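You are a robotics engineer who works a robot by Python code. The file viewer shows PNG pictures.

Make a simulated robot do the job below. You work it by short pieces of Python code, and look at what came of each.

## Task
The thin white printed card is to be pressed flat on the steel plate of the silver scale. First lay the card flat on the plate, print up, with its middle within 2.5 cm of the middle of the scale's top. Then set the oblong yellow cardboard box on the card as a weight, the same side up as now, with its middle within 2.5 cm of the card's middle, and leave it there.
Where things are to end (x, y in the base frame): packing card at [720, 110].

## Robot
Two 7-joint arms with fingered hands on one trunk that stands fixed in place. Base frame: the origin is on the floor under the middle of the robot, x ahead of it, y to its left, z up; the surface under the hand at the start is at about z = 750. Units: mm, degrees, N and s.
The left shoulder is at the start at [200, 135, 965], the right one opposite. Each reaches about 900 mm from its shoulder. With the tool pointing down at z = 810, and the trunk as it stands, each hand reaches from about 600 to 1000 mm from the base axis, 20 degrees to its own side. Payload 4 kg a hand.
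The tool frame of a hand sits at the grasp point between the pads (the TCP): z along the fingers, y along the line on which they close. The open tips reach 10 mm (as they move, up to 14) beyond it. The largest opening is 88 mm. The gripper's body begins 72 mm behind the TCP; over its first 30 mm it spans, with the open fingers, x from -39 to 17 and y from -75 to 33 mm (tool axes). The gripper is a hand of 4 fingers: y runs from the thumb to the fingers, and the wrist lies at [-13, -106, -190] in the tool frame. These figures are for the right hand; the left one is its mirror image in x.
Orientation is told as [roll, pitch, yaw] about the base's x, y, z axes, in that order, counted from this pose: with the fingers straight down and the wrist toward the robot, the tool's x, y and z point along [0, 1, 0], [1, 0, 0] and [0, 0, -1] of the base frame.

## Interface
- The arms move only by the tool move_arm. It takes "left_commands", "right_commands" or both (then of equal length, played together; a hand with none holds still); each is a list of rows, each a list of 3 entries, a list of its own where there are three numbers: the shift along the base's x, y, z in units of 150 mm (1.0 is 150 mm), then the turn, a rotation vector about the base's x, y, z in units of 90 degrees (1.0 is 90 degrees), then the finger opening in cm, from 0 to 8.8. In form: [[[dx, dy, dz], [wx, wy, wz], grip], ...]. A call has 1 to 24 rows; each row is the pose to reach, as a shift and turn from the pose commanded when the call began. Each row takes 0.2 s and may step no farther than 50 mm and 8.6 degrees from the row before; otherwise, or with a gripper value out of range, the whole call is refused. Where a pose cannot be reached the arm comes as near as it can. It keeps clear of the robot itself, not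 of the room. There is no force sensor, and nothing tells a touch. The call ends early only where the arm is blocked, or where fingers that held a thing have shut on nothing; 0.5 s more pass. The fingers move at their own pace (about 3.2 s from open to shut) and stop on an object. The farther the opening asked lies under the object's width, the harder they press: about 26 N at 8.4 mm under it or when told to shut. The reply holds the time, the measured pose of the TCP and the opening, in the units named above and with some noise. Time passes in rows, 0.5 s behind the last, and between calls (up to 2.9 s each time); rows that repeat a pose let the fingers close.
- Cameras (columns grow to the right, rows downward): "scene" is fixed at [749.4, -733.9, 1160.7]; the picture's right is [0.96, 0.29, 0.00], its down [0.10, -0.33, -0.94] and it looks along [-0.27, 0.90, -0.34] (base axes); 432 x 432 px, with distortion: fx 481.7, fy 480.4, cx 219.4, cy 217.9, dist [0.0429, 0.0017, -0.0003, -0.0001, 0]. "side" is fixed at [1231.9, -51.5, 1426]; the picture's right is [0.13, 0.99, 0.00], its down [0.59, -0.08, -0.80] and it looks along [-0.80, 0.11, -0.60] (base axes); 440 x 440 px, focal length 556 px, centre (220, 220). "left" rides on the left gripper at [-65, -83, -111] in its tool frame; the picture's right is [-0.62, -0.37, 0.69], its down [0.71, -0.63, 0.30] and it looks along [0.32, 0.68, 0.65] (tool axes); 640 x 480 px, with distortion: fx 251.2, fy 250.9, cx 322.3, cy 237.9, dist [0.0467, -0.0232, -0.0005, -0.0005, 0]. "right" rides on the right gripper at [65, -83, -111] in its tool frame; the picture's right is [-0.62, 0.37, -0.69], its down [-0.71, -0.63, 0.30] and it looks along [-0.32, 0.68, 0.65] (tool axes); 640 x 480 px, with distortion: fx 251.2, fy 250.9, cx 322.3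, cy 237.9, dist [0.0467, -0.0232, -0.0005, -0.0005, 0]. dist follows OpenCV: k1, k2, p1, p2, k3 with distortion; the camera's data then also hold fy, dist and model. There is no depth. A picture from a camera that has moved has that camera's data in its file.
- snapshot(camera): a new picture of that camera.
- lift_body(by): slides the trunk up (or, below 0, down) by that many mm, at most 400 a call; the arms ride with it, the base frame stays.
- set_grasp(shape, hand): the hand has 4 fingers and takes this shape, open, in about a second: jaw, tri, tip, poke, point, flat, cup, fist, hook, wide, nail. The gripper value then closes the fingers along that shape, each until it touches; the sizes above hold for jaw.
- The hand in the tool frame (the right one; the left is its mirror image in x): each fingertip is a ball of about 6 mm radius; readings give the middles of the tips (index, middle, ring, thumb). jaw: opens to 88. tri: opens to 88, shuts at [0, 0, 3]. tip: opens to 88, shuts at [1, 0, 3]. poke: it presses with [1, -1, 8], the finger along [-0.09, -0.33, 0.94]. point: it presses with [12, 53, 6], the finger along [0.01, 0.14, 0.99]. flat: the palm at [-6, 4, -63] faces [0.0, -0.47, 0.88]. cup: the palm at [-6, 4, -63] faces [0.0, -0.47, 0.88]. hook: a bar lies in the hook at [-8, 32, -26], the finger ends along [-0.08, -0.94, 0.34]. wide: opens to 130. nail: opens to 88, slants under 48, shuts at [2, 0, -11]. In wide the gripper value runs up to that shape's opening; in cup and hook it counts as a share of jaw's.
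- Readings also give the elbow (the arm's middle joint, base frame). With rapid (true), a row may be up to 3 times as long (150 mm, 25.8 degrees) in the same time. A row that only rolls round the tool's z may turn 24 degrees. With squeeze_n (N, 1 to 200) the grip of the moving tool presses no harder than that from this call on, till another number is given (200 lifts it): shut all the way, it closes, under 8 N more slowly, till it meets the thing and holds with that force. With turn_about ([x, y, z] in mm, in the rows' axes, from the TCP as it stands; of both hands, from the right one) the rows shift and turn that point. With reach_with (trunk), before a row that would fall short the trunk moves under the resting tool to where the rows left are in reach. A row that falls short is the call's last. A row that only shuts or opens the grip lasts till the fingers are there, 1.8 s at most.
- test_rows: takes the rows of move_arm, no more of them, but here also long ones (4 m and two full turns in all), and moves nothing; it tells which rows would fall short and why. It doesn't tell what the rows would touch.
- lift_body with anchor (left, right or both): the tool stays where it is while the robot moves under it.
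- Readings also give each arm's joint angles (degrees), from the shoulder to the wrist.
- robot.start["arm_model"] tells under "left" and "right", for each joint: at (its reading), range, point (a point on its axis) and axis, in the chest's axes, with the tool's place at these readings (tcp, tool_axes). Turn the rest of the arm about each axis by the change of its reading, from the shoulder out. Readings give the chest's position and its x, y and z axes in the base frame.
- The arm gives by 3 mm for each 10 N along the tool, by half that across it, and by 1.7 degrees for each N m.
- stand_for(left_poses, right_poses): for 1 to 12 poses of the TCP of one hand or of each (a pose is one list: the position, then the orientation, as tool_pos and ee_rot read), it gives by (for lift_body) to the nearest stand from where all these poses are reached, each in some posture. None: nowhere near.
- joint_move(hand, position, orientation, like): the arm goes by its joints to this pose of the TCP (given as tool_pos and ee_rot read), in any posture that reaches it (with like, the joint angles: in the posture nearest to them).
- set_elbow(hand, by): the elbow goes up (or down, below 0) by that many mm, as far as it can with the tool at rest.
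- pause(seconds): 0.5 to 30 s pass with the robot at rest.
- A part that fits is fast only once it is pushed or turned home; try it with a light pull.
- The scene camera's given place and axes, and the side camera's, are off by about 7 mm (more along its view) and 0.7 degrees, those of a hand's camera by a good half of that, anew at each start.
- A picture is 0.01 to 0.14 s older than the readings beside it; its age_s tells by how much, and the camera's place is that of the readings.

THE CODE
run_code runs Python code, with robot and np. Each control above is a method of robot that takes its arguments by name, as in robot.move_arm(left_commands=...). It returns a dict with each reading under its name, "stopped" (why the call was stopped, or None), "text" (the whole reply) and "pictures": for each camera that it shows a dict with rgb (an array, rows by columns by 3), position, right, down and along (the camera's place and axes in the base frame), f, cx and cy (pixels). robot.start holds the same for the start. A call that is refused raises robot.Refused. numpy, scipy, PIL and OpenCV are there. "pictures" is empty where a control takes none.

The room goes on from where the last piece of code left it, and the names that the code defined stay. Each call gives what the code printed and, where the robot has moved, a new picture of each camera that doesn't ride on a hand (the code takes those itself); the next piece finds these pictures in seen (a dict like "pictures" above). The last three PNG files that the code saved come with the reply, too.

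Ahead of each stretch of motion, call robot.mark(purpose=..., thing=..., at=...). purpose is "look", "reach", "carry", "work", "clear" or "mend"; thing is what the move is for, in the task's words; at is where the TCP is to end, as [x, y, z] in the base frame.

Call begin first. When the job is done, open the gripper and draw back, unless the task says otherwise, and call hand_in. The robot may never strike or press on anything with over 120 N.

Request:
begin()

```text
The code runs in /workdir/runs/start0.
t: 0.0
left_tool_pos: [579.8, 267.2, 1135.2]
left_ee_rot: [0.0, 0.1, -0.1]
left_finger_gap: 87.8
left_shape: jaw
left_fingertips: [[-4.8, 49.3, 2.3], [9.0, 50.0, 3.3], [22.7, 49.9, -0.4], [-0.2, -49.8, 0.5]]
left_joint angles: [17.2, -8.1, -9.3, 105.0, 18.8, 50.7, -34.6]
left_elbow: [183.7, 135.0, 1326.9]
right_tool_pos: [564.7, -298.2, 1019.3]
right_ee_rot: [-0.1, 0.2, 0.0]
right_finger_gap: 87.5
right_shape: jaw
right_fingertips: [[4.8, 48.7, 2.0], [-8.9, 49.7, 3.2], [-23.2, 49.2, -0.3], [0.0, -49.6, 1.3]]
right_joint angles: [21.8, -4.1, -11.9, 121.9, 34.0, 35.0, -57.4]
right_elbow: [206.5, -144.9, 1325.8]
trunk travel left (down, up): [-420.0, 350.0]
chest position: [201.9, -0.4, 963.8]
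chest axes: [[1.0, -0.0002, -0.0011], [0.0002, 1.0, 0.0], [0.0011, 0.0, 1.0]]
at 0 s; pictures: scene, side
```

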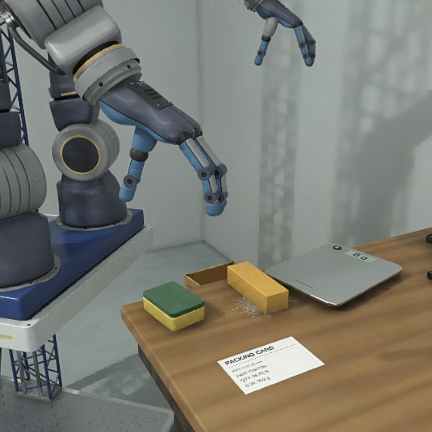

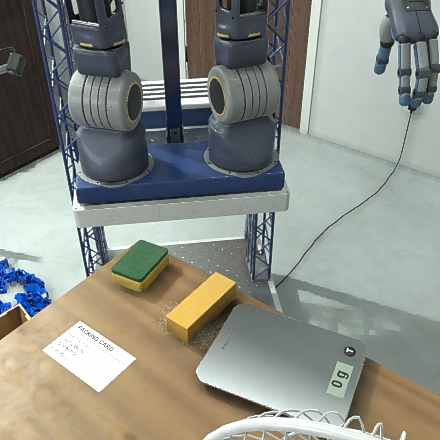

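```python
from PIL import Image
import cv2, json
print(robot.start.keys())
print({k:v for k,v in robot.start.items() if k not in('pictures',)})
P={}
for c in ['scene','side','left','right']:
    r=robot.snapshot(camera=c)
    P[c]=r['pictures'][c]
    print(c,{k:v for k,v in P[c].items() if k!='rgb'})
def sv(im,name,s=2,box=None):
    I=Image.fromarray(im)
    if box: I=I.crop(box)
    I=I.resize((int(I.width*s),int(I.height*s)),Image.LANCZOS); I.save(name)
sv(P['scene']['rgb'],'scene.png',2.5)
sv(P['side']['rgb'],'side.png',2.5)
sv(np.vstack([P['left']['rgb'],P['right']['rgb']]),'hands.png',1.5)
```

```text
dict_keys(['stopped', 'text', 't', 'left_tool_pos', 'left_ee_rot', 'left_finger_gap', 'left_shape', 'left_fingertips', 'left_joint angles', 'left_elbow', 'right_tool_pos', 'right_ee_rot', 'right_finger_gap', 'right_shape', 'right_fingertips', 'right_joint angles', 'right_elbow', 'trunk travel left (down, up)', 'chest position', 'chest axes', 'pictures', 'arm_model'])
{'stopped': None, 'text': 't: 0.0\nleft_tool_pos: [579.8, 267.2, 1135.2]\nleft_ee_rot: [0.0, 0.1, -0.1]\nleft_finger_gap: 87.8\nleft_shape: jaw\nleft_fingertips: [[-4.8, 49.3, 2.3], [9.0, 50.0, 3.3], [22.7, 49.9, -0.4], [-0.2, -49.8, 0.5]]\nleft_joint angles: [17.2, -8.1, -9.3, 105.0, 18.8, 50.7, -34.6]\nleft_elbow: [183.7, 135.0, 1326.9]\nright_tool_pos: [564.7, -298.2, 1019.3]\nright_ee_rot: [-0.1, 0.2, 0.0]\nright_finger_gap: 87.5\nright_shape: jaw\nright_fingertips: [[4.8, 48.7, 2.0], [-8.9, 49.7, 3.2], [-23.2, 49.2, -0.3], [0.0, -49.6, 1.3]]\nright_joint angles: [21.8, -4.1, -11.9, 121.9, 34.0, 35.0, -57.4]\nright_elbow: [206.5, -144.9, 1325.8]\ntrunk travel left (down, up): [-420.0, 350.0]\nchest position: [201.9, -0.4, 963.8]\nchest axes: [[1.0, -0.0002, -0.0011], [0.0002, 1.0, 0.0], [0.0011, 0.0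, 1.0]]', 't': 0.0, 'left_tool_pos': [579.8, 267.2, 1135.2], 'left_ee_rot': [0.0, 0.1, -0.1], 'left_finger_gap': 87.8, 'left_shape': 'jaw', 'left_fingertips': [[-4.8, 49.3, 2.3], [9.0, 50.0, 3.3], [22.7, 49.9, -0.4], [-0.2, -49.8, 0.5]], 'left_joint angles': [17.2, -8.1, -9.3, 105.0, 18.8, 50.7, -34.6], 'left_elbow': [183.7, 135.0, 1326.9], 'right_tool_pos': [564.7, -298.2, 1019.3], 'right_ee_rot': [-0.1, 0.2, 0.0], 'right_finger_gap': 87.5, 'right_shape': 'jaw', 'right_fingertips': [[4.8, 48.7, 2.0], [-8.9, 49.7, 3.2], [-23.2, 49.2, -0.3], [0.0, -49.6, 1.3]], 'right_joint angles': [21.8, -4.1, -11.9, 121.9, 34.0, 35.0, -57.4], 'right_elbow': [206.5, -144.9, 1325.8], 'trunk travel left (down, up)': [-420.0, 350.0], 'chest position': [201.9, -0.4, 963.8], 'chest axes': [[1.0, -0.0002, -0.0011], [0.0002, 1.0, 0.0], [0.0011, 0.0, 1.0]], 'arm_model': {'left': {'at': [17.19, -8.06, -9.3, 104.99, 18.82, 50.7, -34.58], 'range': [[-124.0, 124.0], [-84.0, 118.0], [-147.0, 147.0], [2.0, 147.0], [-164.0, 164.0], [-115.0, 115.0], [-172.0, 172.0]], 'point': [[-0.9, 135.0, -149.5], [-1.0, 135.0, 0.5], [-15.6, 130.5, 107.5], [-16.9, 136.5, 362.4], [77.8, 184.1, 386.7], [271.3, 279.5, 360.3], [313.5, 279.5, 304.5]], 'axis': [[-0.0011, 0.0, 1.0], [-0.2956, 0.9553, -0.0003], [0.135, 0.0414, -0.99], [-0.4446, 0.8955, -0.0232], [-0.8903, -0.4389, 0.1215], [-0.4526, 0.8235, -0.3421], [-0.6027, 0.0002, 0.798]], 'slides': [False, False, False, False, False, False, False], 'tcp': [377.4, 266.9, 170.7], 'tool_axes': [[0.0003, 1.0, 0.0], [1.0, -0.0003, 0.0011], [0.0011, 0.0, -1.0]]}, 'right': {'at': [21.76, -4.1, -11.86, 121.93, 34.05, 34.99, -57.37], 'range': [[-124.0, 124.0], [-84.0, 118.0], [-147.0, 147.0], [2.0, 147.0], [-164.0, 164.0], [-115.0, 115.0], [-172.0, 172.0]], 'point': [[-0.9, -135.0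, -149.5], [-1.0, -135.0, 0.5], [-8.3, -132.1, 108.3], [5.4, -145.9, 362.6], [95.2, -205.3, 347.5], [256.1, -310.3, 245.9], [298.3, -310.3, 190.0]], 'axis': [[0.0011, 0.0, -1.0], [0.3707, 0.9287, 0.0004], [-0.0674, 0.0265, 0.9974], [0.5532, 0.8329, 0.0153], [0.7403, -0.4832, -0.4675], [0.6723, 0.539, 0.5075], [0.6026, -0.0001, -0.7981]], 'slides': [False, False, False, False, False, False, False], 'tcp': [362.2, -297.7, 56.2], 'tool_axes': [[0.0002, 1.0, 0.0], [1.0, -0.0002, 0.001], [0.001, 0.0, -1.0]]}}}
scene {'position': array([ 749.4, -733.9, 1160.7]), 'right': array([0.9582, 0.2861, 0.    ]), 'down': array([ 0.0978, -0.3276, -0.9397]), 'along': array([-0.2688,  0.9004, -0.3419]), 'f': 481.7, 'cx': 219.4, 'cy': 217.9, 'fy': 480.4, 'dist': array([ 0.0429,  0.0017, -0.0003, -0.0001,  0.    ]), 'model': 'radial', 'age_s': 0.099}
side {'position': array([1231.9,  -51.5, 1426. ]), 'right': array([0.1318, 0.9913, 0.    ]), 'down': array([ 0.5916, -0.0787, -0.8024]), 'along': array([-0.7954,  0.1058, -0.5968]), 'f': 555.8, 'cx': 220.0, 'cy': 220.0, 'age_s': 0.043}
left {'position': array([ 497.1,  202.1, 1244.8]), 'right': array([-0.3692, -0.62  , -0.6923]), 'down': array([-0.6294,  0.715 , -0.3045]), 'along': array([ 0.6837,  0.3233, -0.6542]), 'f': 251.2, 'cx': 322.3, 'cy': 237.9, 'fy': 250.9, 'dist': array([ 0.0467, -0.0232, -0.0005, -0.0005,  0.    ]), 'model': 'radial', 'age_s': 0.014}
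right {'position': array([ 481.2, -233.6, 1130.1]), 'right': array([ 0.3704, -0.6203,  0.6914]), 'down': array([-0.6303, -0.7145, -0.3033]), 'along': array([ 0.6822, -0.3234, -0.6557]), 'f': 251.2, 'cx': 322.3, 'cy': 237.9, 'fy': 250.9, 'dist': array([ 0.0467, -0.0232, -0.0005, -0.0005,  0.    ]), 'model': 'radial', 'age_s': 0.044}
at 0 s; pictures: scene.png, side.png, hands.png
```

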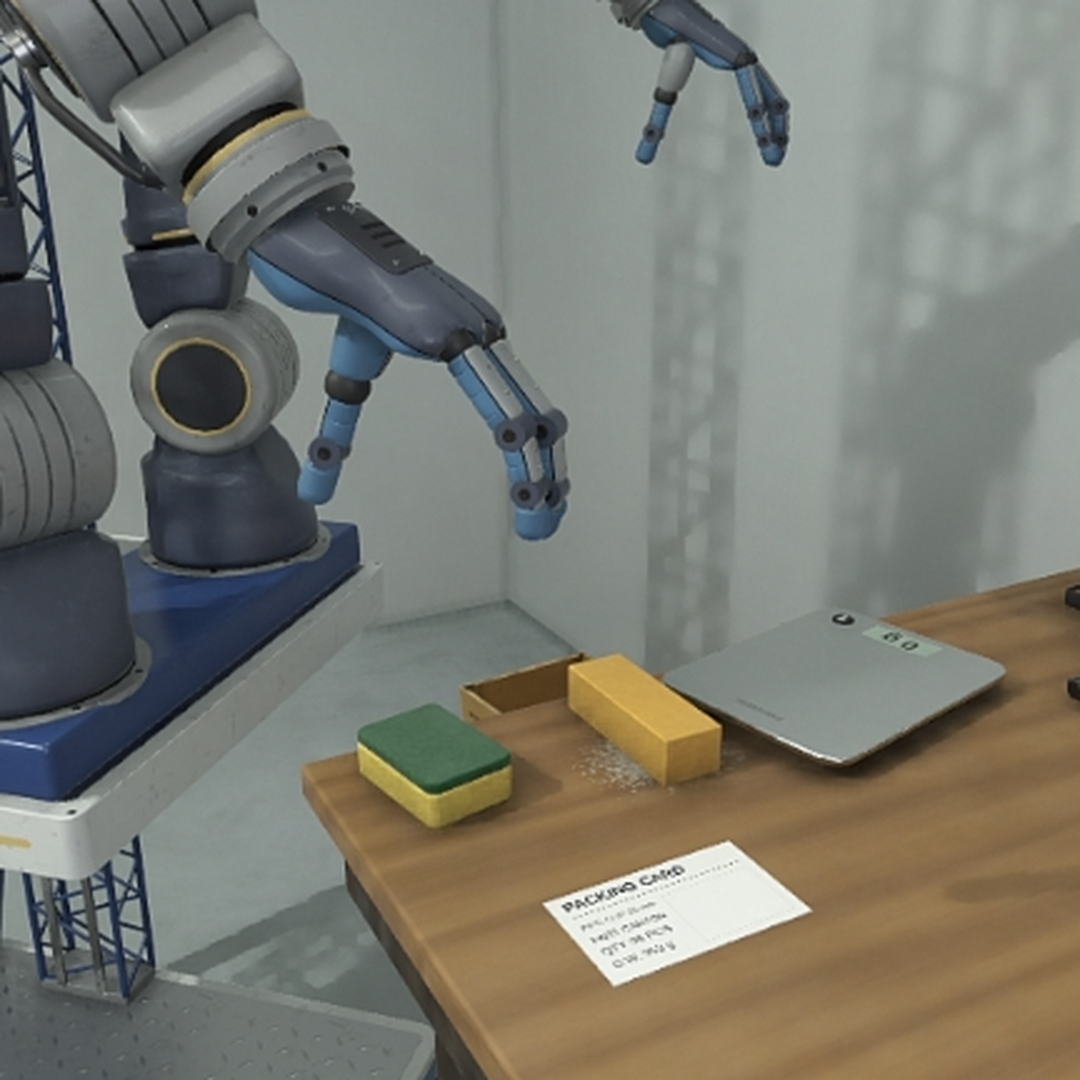

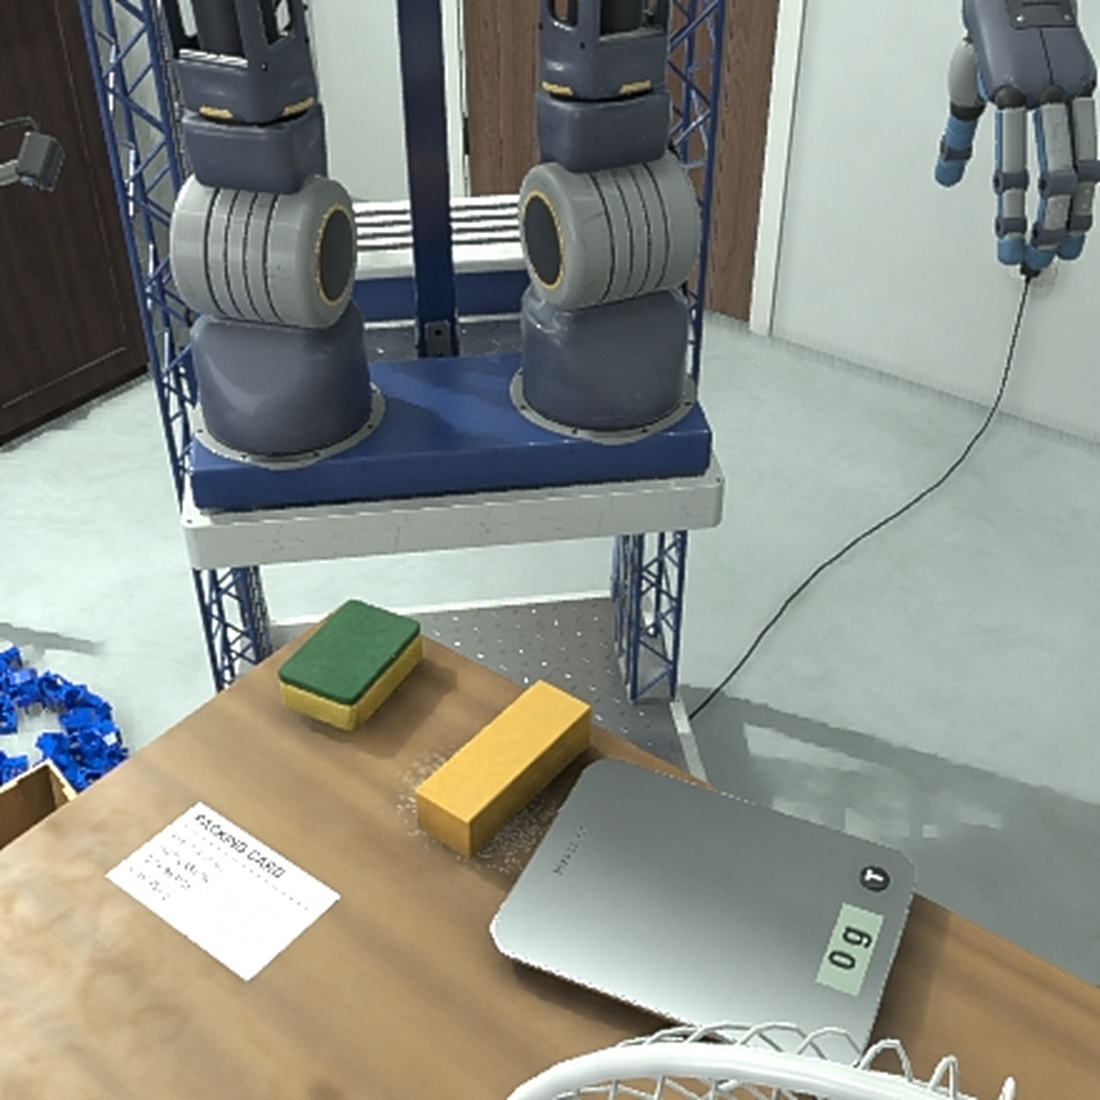

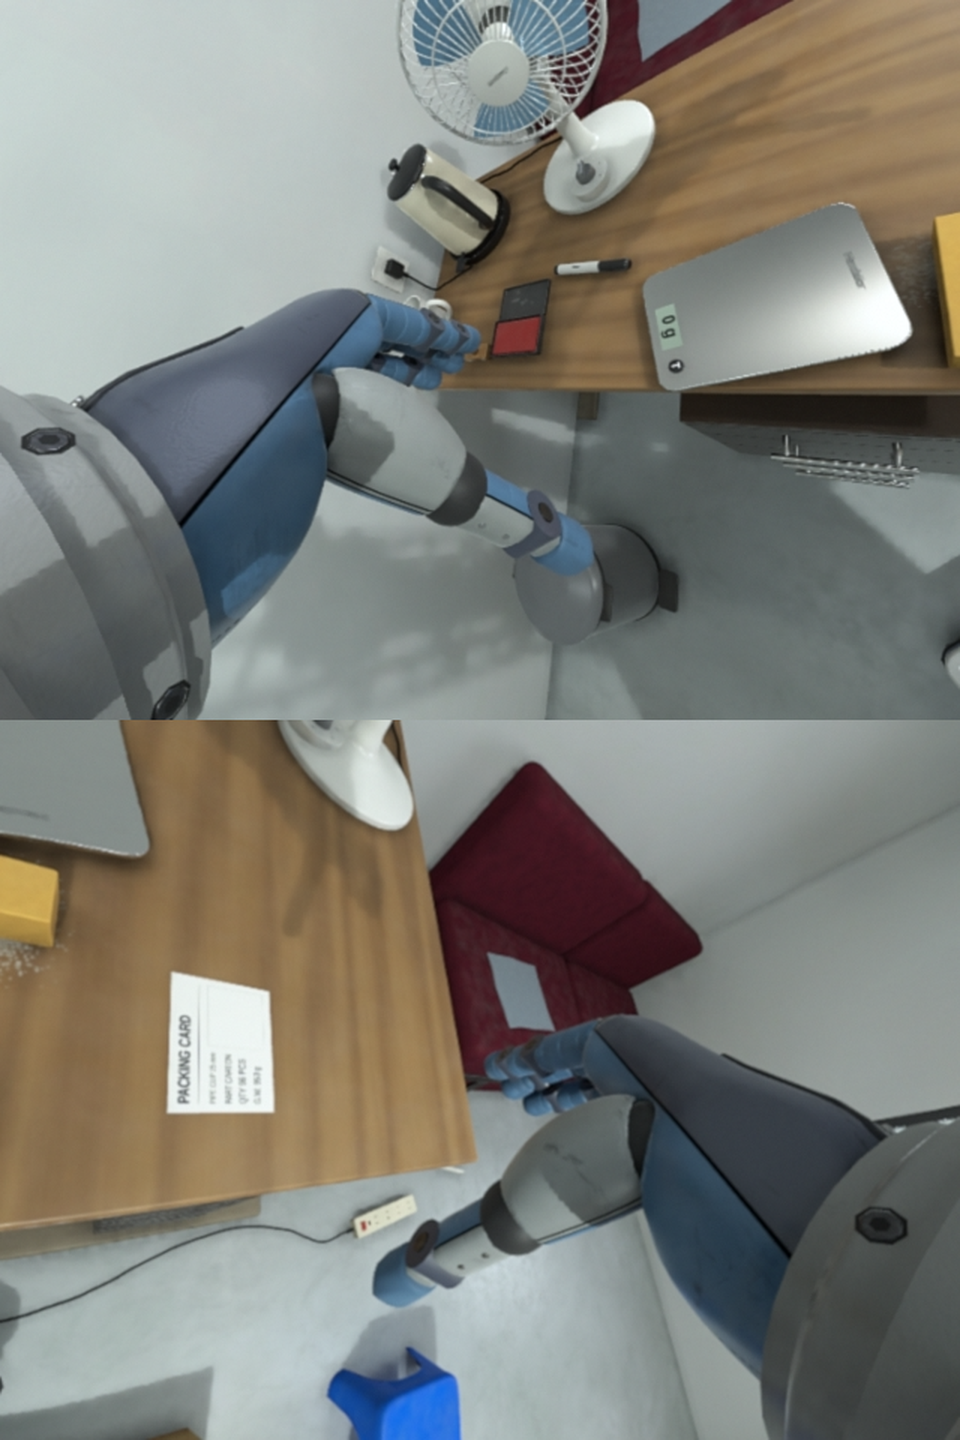

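```python
def KD(c):
    K=np.array([[c['f'],0,c['cx']],[0,c.get('fy',c['f']),c['cy']],[0,0,1.]])
    return K,np.array(c.get('dist',np.zeros(5)),float)
def Rm(c): return np.array([c['right'],c['down'],c['along']],float)
def ray(c,uv):
    K,D=KD(c)
    n=cv2.undistortPoints(np.array(uv,float).reshape(-1,1,2),K,D).reshape(-1,2)
    d=np.c_[n,np.ones(len(n))]@Rm(c)
    return d/np.linalg.norm(d,axis=1)[:,None]
def onz(c,uv,z):
    d=ray(c,uv); p=np.array(c['position'],float)
    return p+d*((z-p[2])/d[:,2])[:,None]
def proj(c,X):
    K,D=KD(c); X=np.array(X,float).reshape(-1,3)
    Y=(X-c['position'])@Rm(c).T
    x=Y[:,0]/Y[:,2]; y=Y[:,1]/Y[:,2]; r2=x*x+y*y
    k=1+D[0]*r2+D[1]*r2**2+D[4]*r2**3
    xd=x*k+2*D[2]*x*y+D[3]*(r2+2*x*x); yd=y*k+D[2]*(r2+2*y*y)+2*D[3]*x*y
    o=np.c_[K[0,0]*xd+K[0,2],K[1,1]*yd+K[1,2]]
    o[(Y[:,2]<=0)|(r2>3.2)]=-1000
    return o
def tri(lst):
    A=np.zeros((3,3));b=np.zeros(3)
    for c,uv in lst:
        d=ray(c,[uv])[0];M=np.eye(3)-np.outer(d,d);A+=M;b+=M@c['position']
    X=np.linalg.solve(A,b)
    return X,[np.round(proj(c,X)[0]-uv,1) for c,uv in lst]
def top(c,z,x0=350,x1=1050,y0=-500,y1=300,s=1.0):
    xs=np.arange(x1,x0,-1/s); ys=np.arange(y1,y0,-1/s)
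    Y,X=np.meshgrid(ys,xs)
    uv=proj(c,np.c_[X.ravel(),Y.ravel(),np.full(X.size,z)]).reshape(*X.shape,2).astype(np.float32)
    im=cv2.remap(c['rgb'],uv[...,0],uv[...,1],cv2.INTER_CUBIC)
    im=im.copy()
    for x in range(int(np.ceil(x0/100))*100,int(x1),100):
        r=int((x1-x)*s); cv2.line(im,(0,r),(im.shape[1],r),(0,255,255),1); cv2.putText(im,str(x),(2,r-2),0,0.4,(255,0,0),1)
    for y in range(int(np.ceil(y0/100))*100,int(y1),100):
        r=int((y1-y)*s); cv2.line(im,(r,0),(r,im.shape[0]),(0,255,255),1); cv2.putText(im,str(y),(r+2,12),0,0.4,(255,0,0),1)
    return im
T=[top(P[c],750) for c in P]
sv(np.vstack([np.hstack(T[:2]),np.hstack(T[2:])]),'top.png',1)
sv(P['scene']['rgb'],'a.png',4,(110,220,420,432))
sv(P['side']['rgb'],'b.png',3.5,(0,220,400,440))
```

```text
at 0 s; pictures: top.png, a.png, b.png
```

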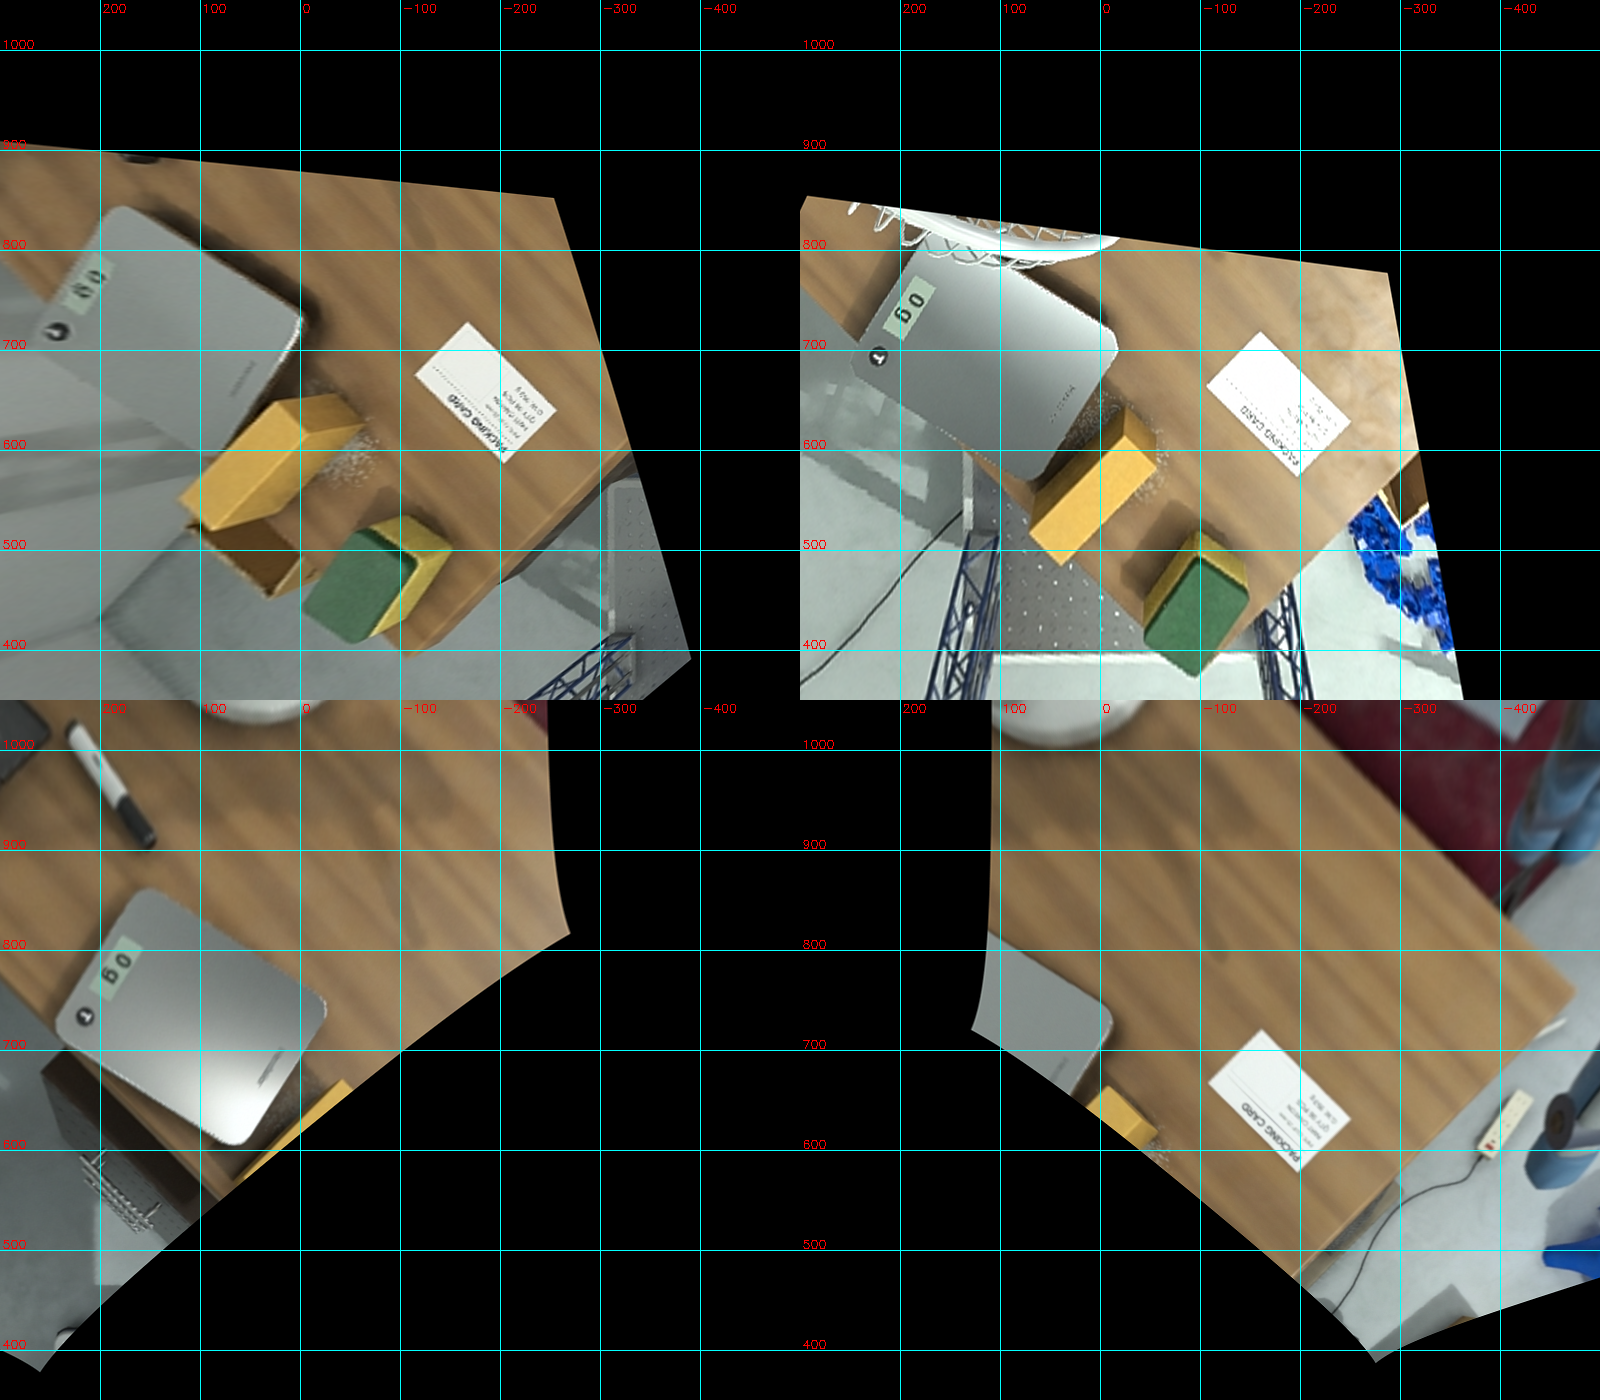

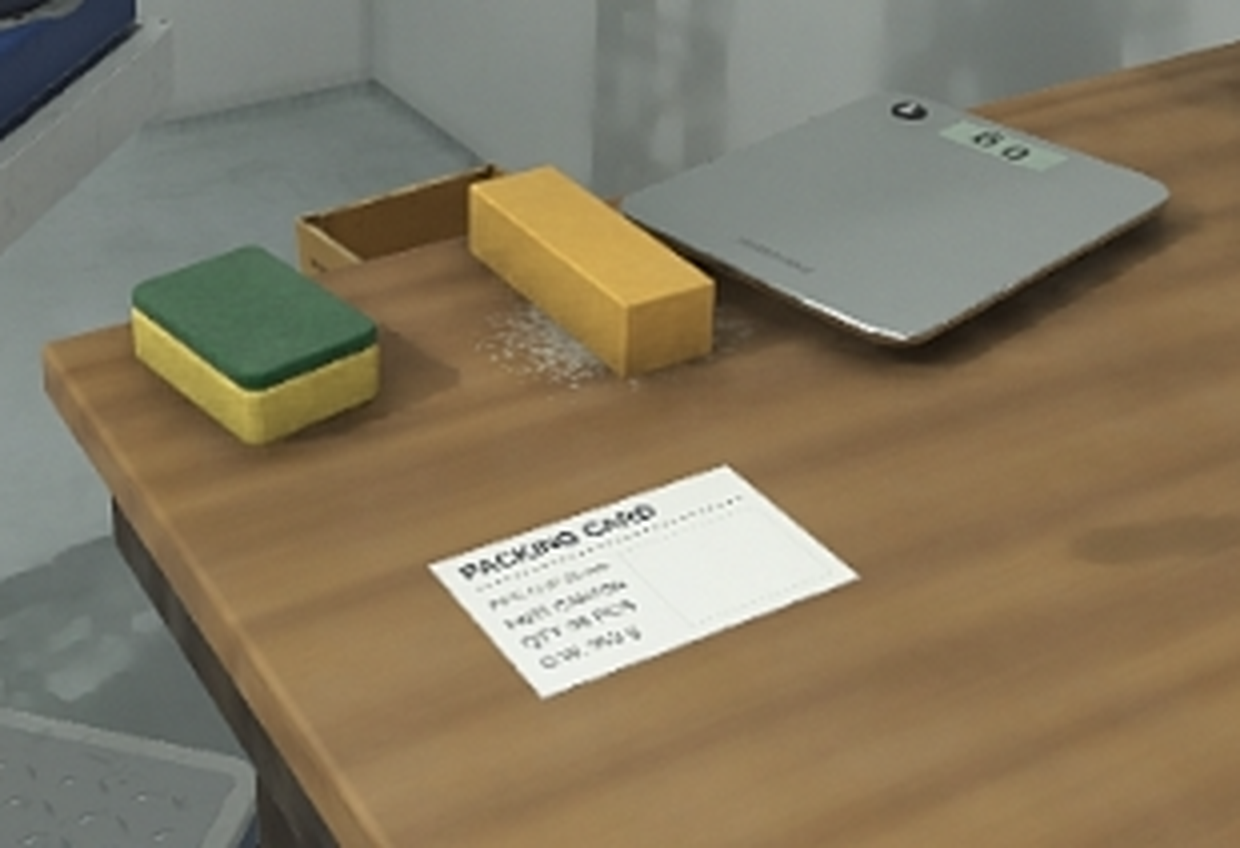

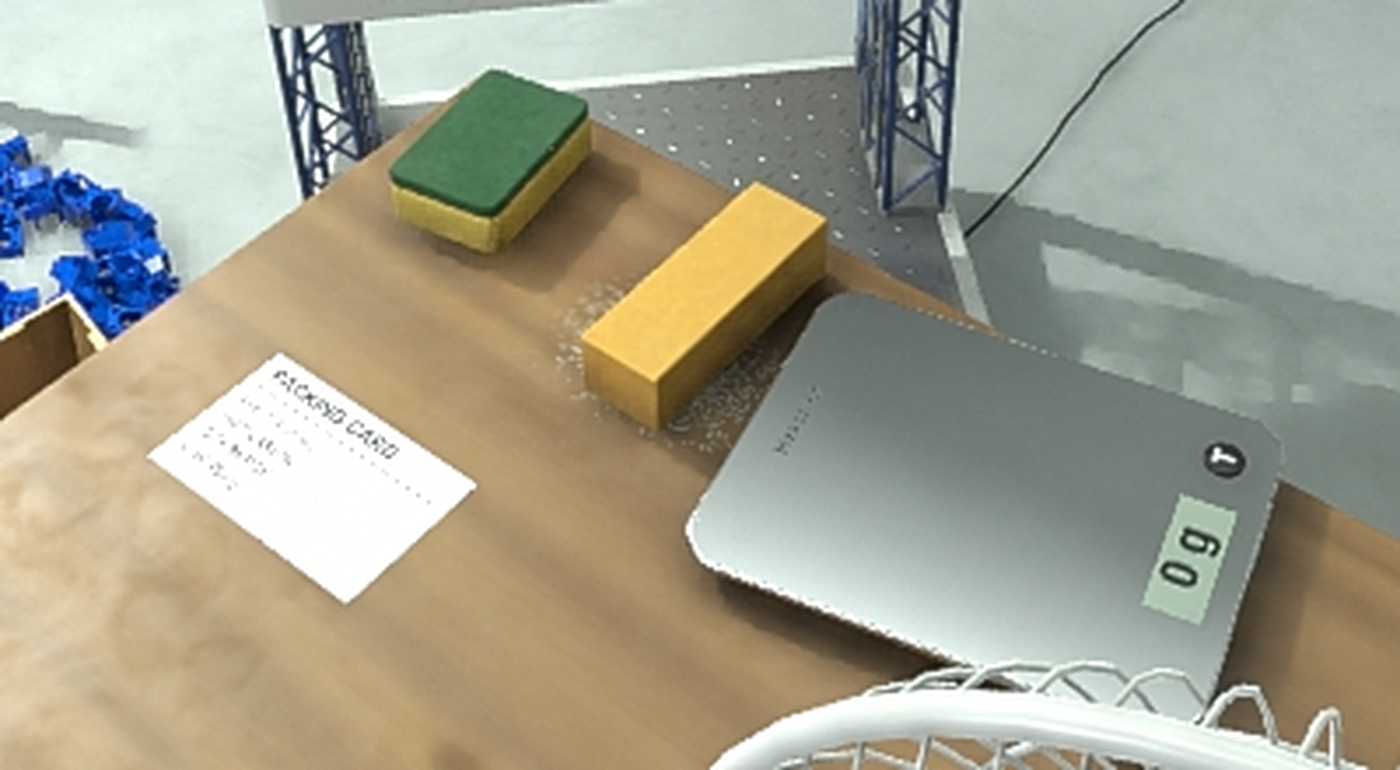

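```python
from scipy import ndimage as ndi
from scipy.spatial.transform import Rotation as Rot
from scipy.optimize import least_squares
np.set_printoptions(precision=2,suppress=True,linewidth=160)
def avg(cam,n=6):
    L=[robot.snapshot(camera=cam)['pictures'][cam] for i in range(n)]
    c=dict(L[0]); c['rgb']=np.clip(np.mean([l['rgb'] for l in L],0)+.5,0,255).astype(np.uint8)
    for k in ['position','right','down','along']: c[k]=np.mean([l[k] for l in L],0)
    return c
P0={c:avg(c) for c in ['scene','side','left','right']}
def edgefit(g,a,b,w=3.5,m=0.12,n=30):
    a=np.array(a,float);b=np.array(b,float);d=(b-a)/np.linalg.norm(b-a);nn=np.array([-d[1],d[0]])
    pts=[];ts=np.arange(-w,w+.01,.1)
    for s in np.linspace(m,1-m,n):
        p=a+(b-a)*s; q=p+ts[:,None]*nn
        v=ndi.map_coordinates(g,[q[:,1],q[:,0]],order=1)
        gr=np.abs(np.gradient(v)); gr=np.maximum(gr-0.25*gr.max(),0)
        pts.append(p+nn*(gr@ts)/(gr.sum()+1e-9))
    return np.array(pts)
def line(pts):
    c=pts.mean(0);u,s,vt=np.linalg.svd(pts-c);return c,vt[0]
def inter(l1,l2):
    t=np.linalg.solve(np.c_[l1[1],-l2[1]],l2[0]-l1[0]);return l1[0]+t[0]*l1[1]
def quad(c,q,ch=2,w=3.0):
    g=c['rgb'][...,ch].astype(float);q=np.array(q,float)
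    for it in range(2):
        L=[line(edgefit(g,q[i],q[(i+1)%4],w)) for i in range(4)]
        q=np.array([inter(L[i-1],L[i]) for i in range(4)])
    return q
fa=lambda p:(np.array(p,float)+.5)/4-.5+[110,220]
fb=lambda p:(np.array(p,float)+.5)/3.5-.5+[0,220]
fr=lambda p:(np.array(p,float)-[0,720]+.5)/1.5-.5
Q={'scene':quad(P0['scene'],fa([[428,564],[727,463],[860,578],[542,698]])),
   'side':quad(P0['side'],fb([[277,352],[477,485],[346,604],[147,457]])),
   'right':quad(P0['right'],fr([[167,1112],[172,972],[269,991],[274,1112]]))}
for i in range(4): print(tri([(P0[c],Q[c][i]) for c in Q]))
for c in Q: print(c,onz(P0[c],Q[c],750))
sv(P0['right']['rgb'],'a.png',3,(0,0,440,420))
sv(P0['left']['rgb'],'b.png',3.5,(260,100,640,420))
I=Image.new('RGB',(1500,800))
I.paste(Image.fromarray(P0['scene']['rgb']).crop((110,160,240,230)).resize((780,420),Image.LANCZOS),(0,0))
I.paste(Image.fromarray(P0['scene']['rgb']).crop((240,20,330,80)).resize((540,360),Image.LANCZOS),(0,430))
I.paste(Image.fromarray(P0['side']['rgb']).crop((360,30,440,120)).resize((640,720),Image.LANCZOS),(800,0))
I.save('c.png')
```

```text
(array([ 580.17, -196.93,  748.09]), [array([-4.1, -3.5]), array([-0.3,  3.9]), array([ 1.6, -1. ])])
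(array([ 669.67, -106.56,  748.43]), [array([-3.2, -2.5]), array([-0.6,  3.6]), array([ 0.9, -0.6])])
(array([ 723.89, -160.6 ,  748.35]), [array([-3.3, -2.4]), array([-0.7,  3.4]), array([ 0.7, -0.4])])
(array([ 633.96, -251.11,  748.7 ]), [array([-3.8, -2.9]), array([-0.5,  3.2]), array([ 0.9, -0.8])])
scene [[ 588.65 -205.25  750.  ]
 [ 675.65 -114.21  750.  ]
 [ 728.78 -167.    750.  ]
 [ 640.13 -256.4   750.  ]]
side [[ 573.45 -196.6   750.  ]
 [ 664.19 -105.49  750.  ]
 [ 719.44 -159.59  750.  ]
 [ 628.71 -250.69  750.  ]]
right [[ 577.8  -196.95  750.  ]
 [ 667.46 -107.29  750.  ]
 [ 721.49 -160.89  750.  ]
 [ 631.75 -251.01  750.  ]]
at 0 s; pictures: a.png, b.png, c.png
```

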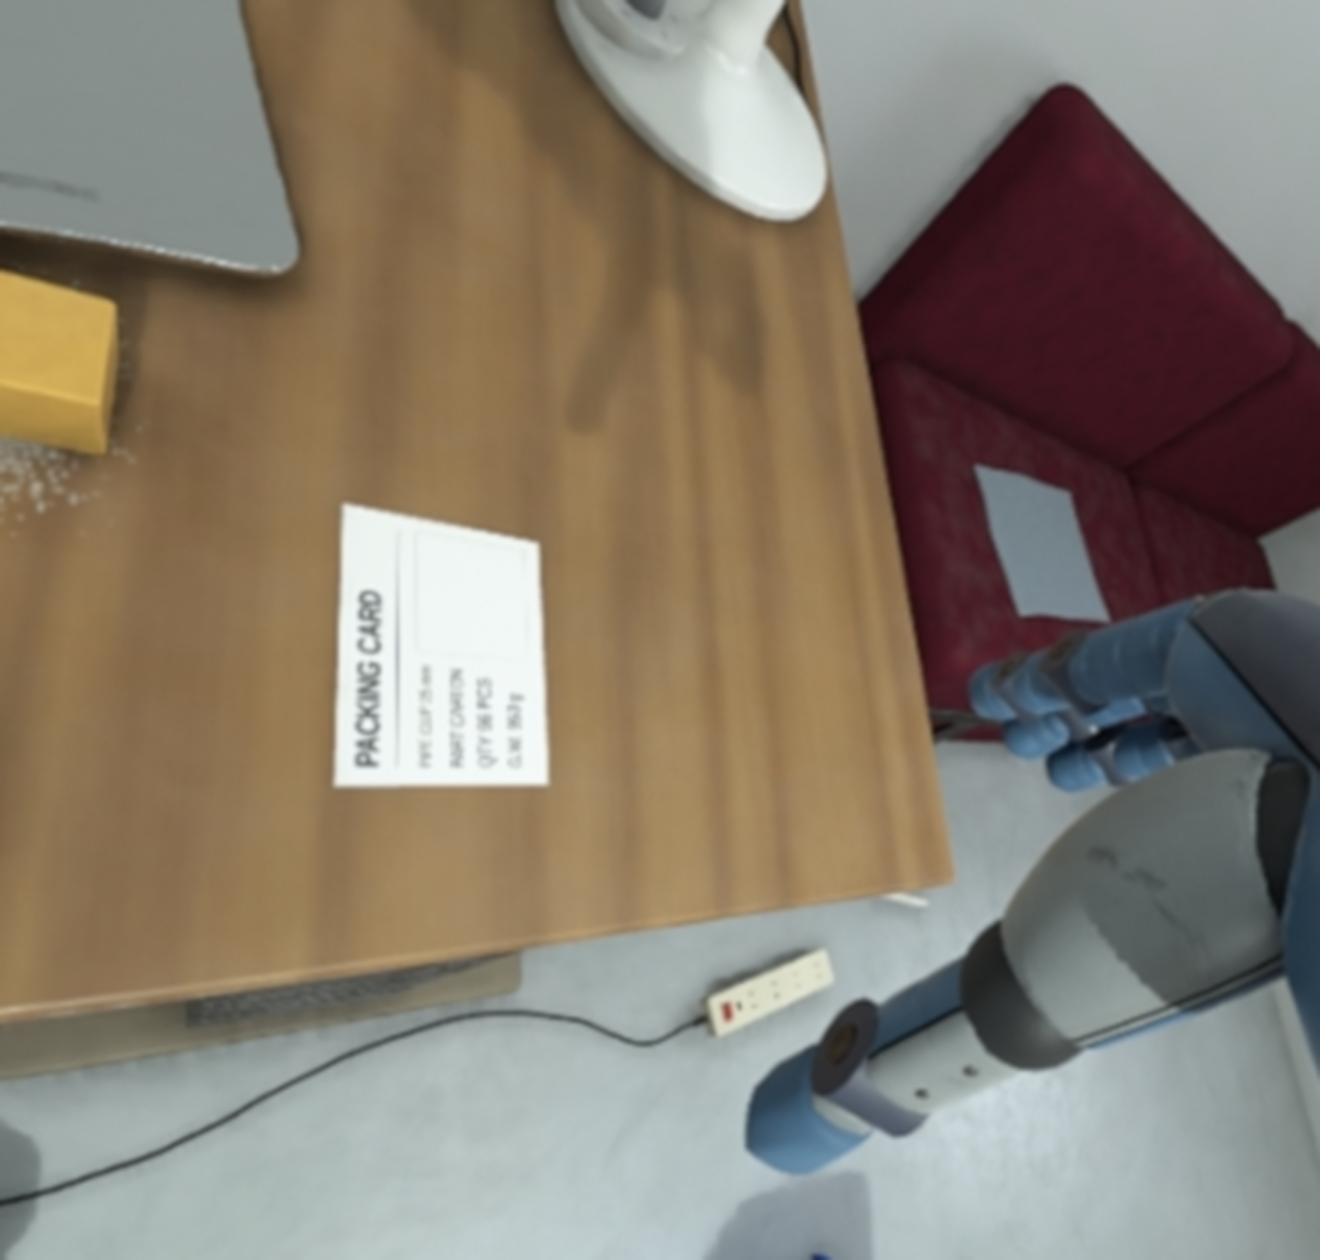

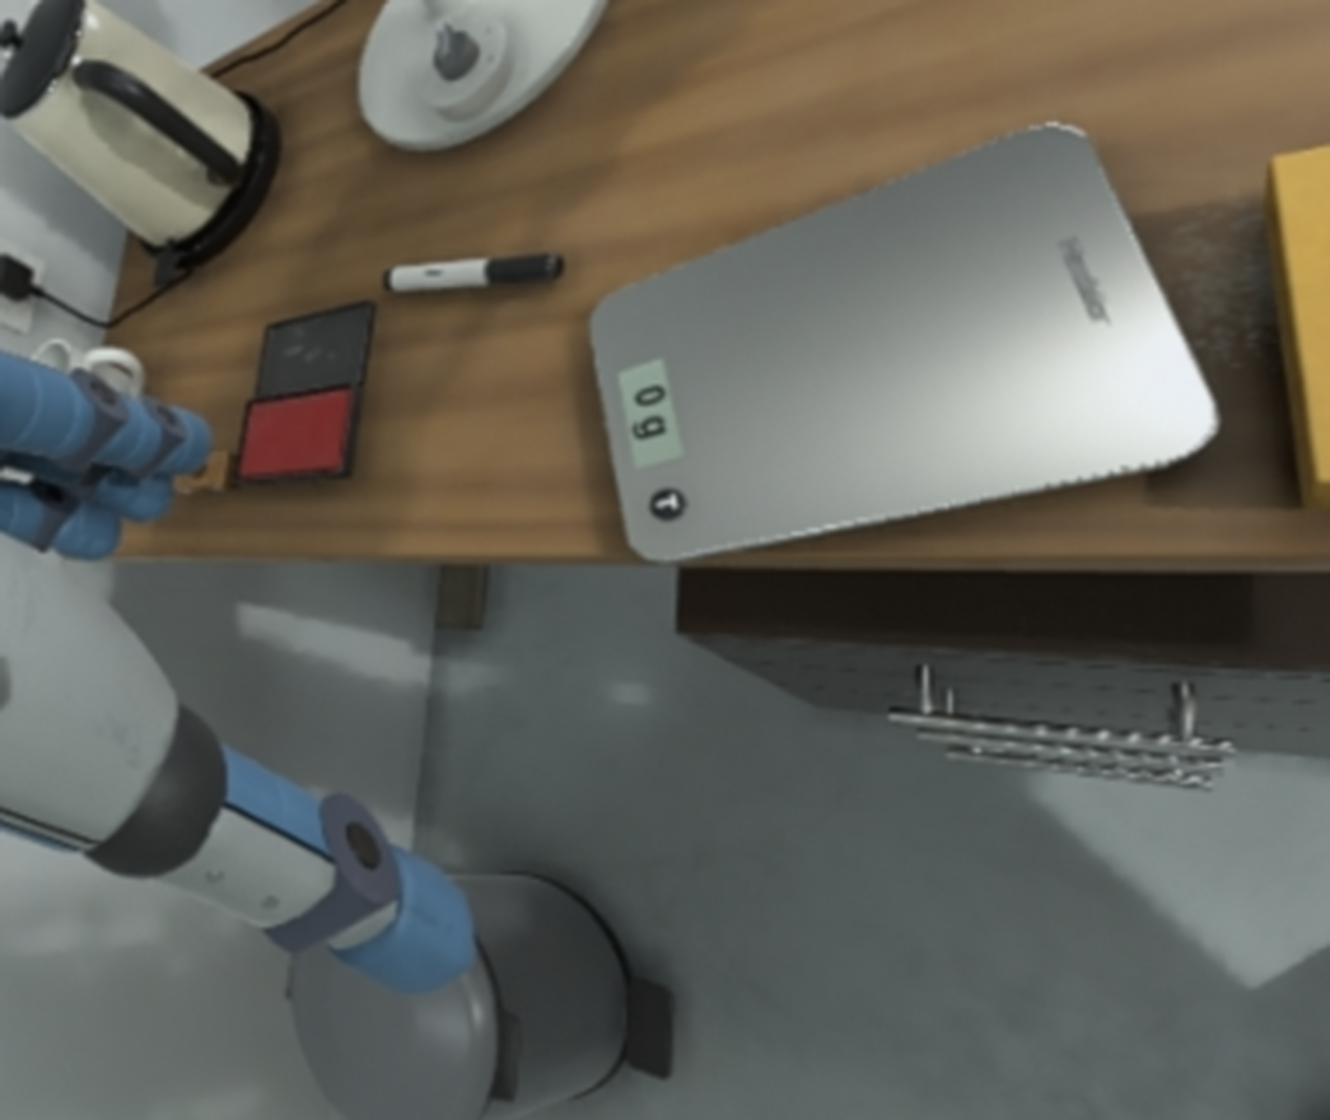

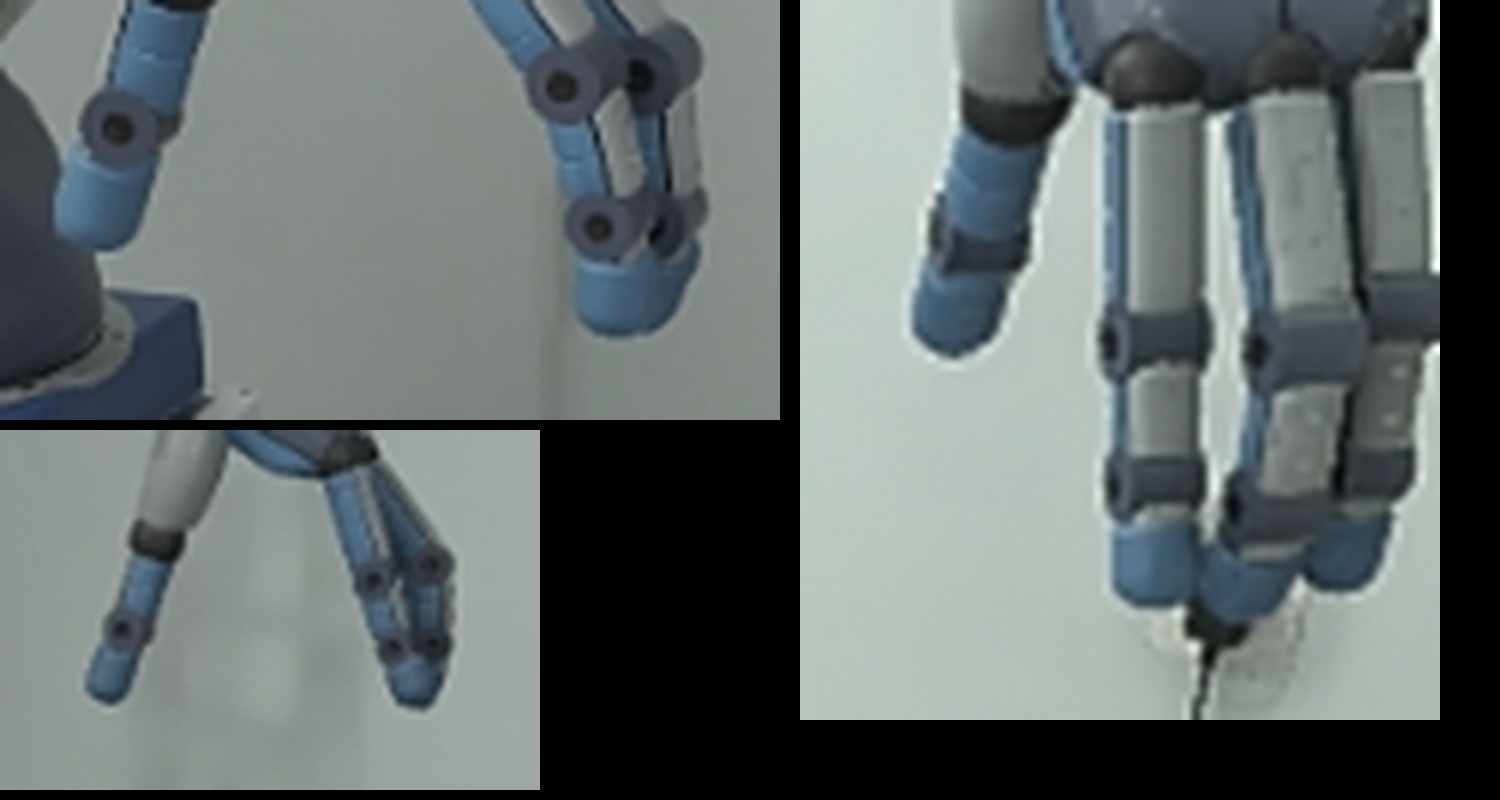

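```python
R0=np.array([[0,1,0],[1,0,0],[0,0,-1.]]).T
def Rrpy(r): return Rot.from_euler('xyz',r,degrees=True).as_matrix()@R0
def rpy(R): return Rot.from_matrix(R@R0.T).as_euler('xyz',degrees=True)
def tips(r,h='right'):
    return np.array(r[h+'_tool_pos'])+np.array(r[h+'_fingertips'])@Rrpy(r[h+'_ee_rot']).T
S=robot.start
f3=lambda p:(np.array(p,float)+.5)/3-.5
fl=lambda p:(np.array(p,float)+.5)/3.5-.5+[260,100]
ff=lambda p,s,o:(np.array(p,float)+.5)/s-.5+o
obs={}
for i in range(4): obs['c%d'%i]={c:(Q[c][i],0.25) for c in Q}
s=.6
obs['A']={'scene':(fa((469,186)),s),'side':(fb((756,182)),s)}
obs['B']={'scene':(fa((551,166)),s),'side':(fb((826,218)),s)}
obs['C']={'scene':(fa((714,279)),s),'side':(fb((656,379)),s),'right':(f3((115,302)),s),'left':(fl((1272,157)),s)}
obs['D']={'scene':(fa((629,306)),s),'side':(fb((583,337)),s),'right':(f3((100,402)),s)}
obs['Db']={'scene':(fa((627,377)),s),'side':(fb((585,388)),s),'right':(f3((106,453)),s)}
obs['Cb']={'scene':(fa((712,352)),s),'side':(fb((658,430)),s)}
obs['Bb']={'side':(fb((826,274)),s),'left':(fl((1305,506)),s)}
obs['T']={'scene':(fa((909,110)),s),'side':(fb((1224,460)),s),'left':(fl((667,504)),s)}
for k,(a,b,c) in enumerate(zip([(938,135),(969,119),(1069,156),(1037,172)],[(1181,493),(1237,511),(1201,625),(1142,604)],[(682,457),(635,468),(618,371),(665,358)])):
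    obs['d%d'%k]={'scene':(fa(a),1),'side':(fb(b),s),'left':(fl(c),s)}
tr,tl=tips(S),tips(S,'left')
known=[('scene',tr[3],ff((97,212),6,[110,160])),('scene',tl[3],ff((108,253),6,[240,20])),('scene',tr[2],ff((612,298),6,[110,160]))]
known+=[('side',tl[i],ff(p,8,[360,30])) for i,p in enumerate([(353,568),(443,582),(542,553),(155,318)])]
known+=[('right',tr[i],f3(p)) for i,p in enumerate([(997,690),(1030,733),(1072,765),(800,1118)])]
known+=[('left',tl[i],fl(p)) for i,p in enumerate([(180,440),(143,492),(90,528),(415,930)])]
cams=['scene','side','right','left']; names=list(obs)
def adj(c,v):
    d=dict(c);R=Rm(c); U,_,V=np.linalg.svd(R);R=U@V
    d['position']=c['position']+v[:3]@R
    R2=Rot.from_rotvec(np.radians(v[3:])).as_matrix()@R
    d['right'],d['down'],d['along']=R2;return d
X0=np.array([tri([(P0[c],o[0]) for c,o in obs[n].items()])[0] for n in names])
def res(v):
    C={c:adj(P0[c],v[6*i:6*i+6]) for i,c in enumerate(cams)};zt=v[24];X=v[25:].reshape(-1,3);r=[]
    for i,c in enumerate(cams):
        k=1 if i<2 else .55
        r+=list(v[6*i:6*i+6]/(k*np.array([4.5,4.5,8,.45,.45,.45])))
    for n,x in zip(names,X):
        for c,(uv,s) in obs[n].items(): r+=list((proj(C[c],x)[0]-uv)/s)
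        if n[0]=='c': r.append((x[2]-zt-.5)/.2)
        if n[-1]=='b': r.append((x[2]-zt)/.5)
    for c,x,uv in known:
        s=np.hypot(.5,1.2*C[c]['f']/np.linalg.norm(x-C[c]['position']))
        r+=list((proj(C[c],x)[0]-uv)/s)
    r.append((zt-750)/4)
    return np.array(r)
sol=least_squares(res,np.r_[np.zeros(24),750,X0.ravel()])
v=sol.x;cov=np.linalg.inv(sol.jac.T@sol.jac);sd=np.sqrt(np.diag(cov))
CAL={c:v[6*i:6*i+6] for i,c in enumerate(cams)};print(CAL,'table',v[24],sd[24],'cost',2*sol.cost,len(sol.fun)-len(v))
X=dict(zip(names,v[25:].reshape(-1,3)))
for n in names: print(n,X[n])
print(sd[25:28])
C0={c:adj(P0[c],CAL[c]) for c in cams}
for c,x,uv in known: print(c,proj(C0[c],x)[0]-uv)
print([np.linalg.norm(X['c%d'%i]-X['c%d'%((i+1)%4)]) for i in range(4)])
zs=X['d0'][2]
T=[top(C0[c],zs,560,880,-50,270,2) for c in cams]
sv(np.vstack([np.hstack(T[:2]),np.hstack(T[2:])]),'a.png',1)
T=[top(C0[c],v[24],440,760,-380,-80,2) for c in cams[:3]]
sv(np.hstack(T),'b.png',1)
```

```text
{'scene': array([-2.02, -4.84, -5.59, -0.28,  0.05, -0.4 ]), 'side': array([-3.26, -2.56, -4.74,  0.43, -0.41,  0.02]), 'right': array([ 1.68, -1.08,  0.12, -0.23,  0.22, -0.33]), 'left': array([-1.59,  1.6 , -0.29,  0.26, -0.48, -0.29])} table 749.096473765443 1.2414821263331688 cost 62.777767734824046 79
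c0 [ 580.58 -194.13  749.43]
c1 [ 670.82 -103.57  749.69]
c2 [ 725.16 -157.88  749.59]
c3 [ 634.45 -248.5   749.57]
A [529.9   37.95 783.47]
B [561.37  67.68 784.61]
C [652.58 -22.89 784.12]
D [622.16 -53.21 783.35]
Db [622.5  -53.43 749.5 ]
Cb [651.86 -22.2  749.37]
Bb [563.24  68.06 749.07]
T [717.41 216.08 770.17]
d0 [731.79 192.93 769.17]
d1 [745.01 212.7  770.61]
d2 [795.98 180.13 770.09]
d3 [781.96 160.13 768.32]
[0.92 0.92 1.26]
scene [1.3  0.65]
scene [-0.12 -0.09]
scene [-2.06 -0.17]
side [0.75 0.27]
side [ 0.09 -1.1 ]
side [-1.23 -0.85]
side [ 0.52 -0.59]
right [-0.2   2.03]
right [-0.71  0.47]
right [-0.18  2.09]
right [ 0.25 -3.43]
left [-0.48  1.15]
left [-0.39 -0.44]
left [0.45 0.8 ]
left [-2.17 -3.13]
[np.float64(127.84769347683498), np.float64(76.82316880952223), np.float64(128.2191849242248), np.float64(76.54027361715136)]
at 0 s; pictures: a.png, b.png
```

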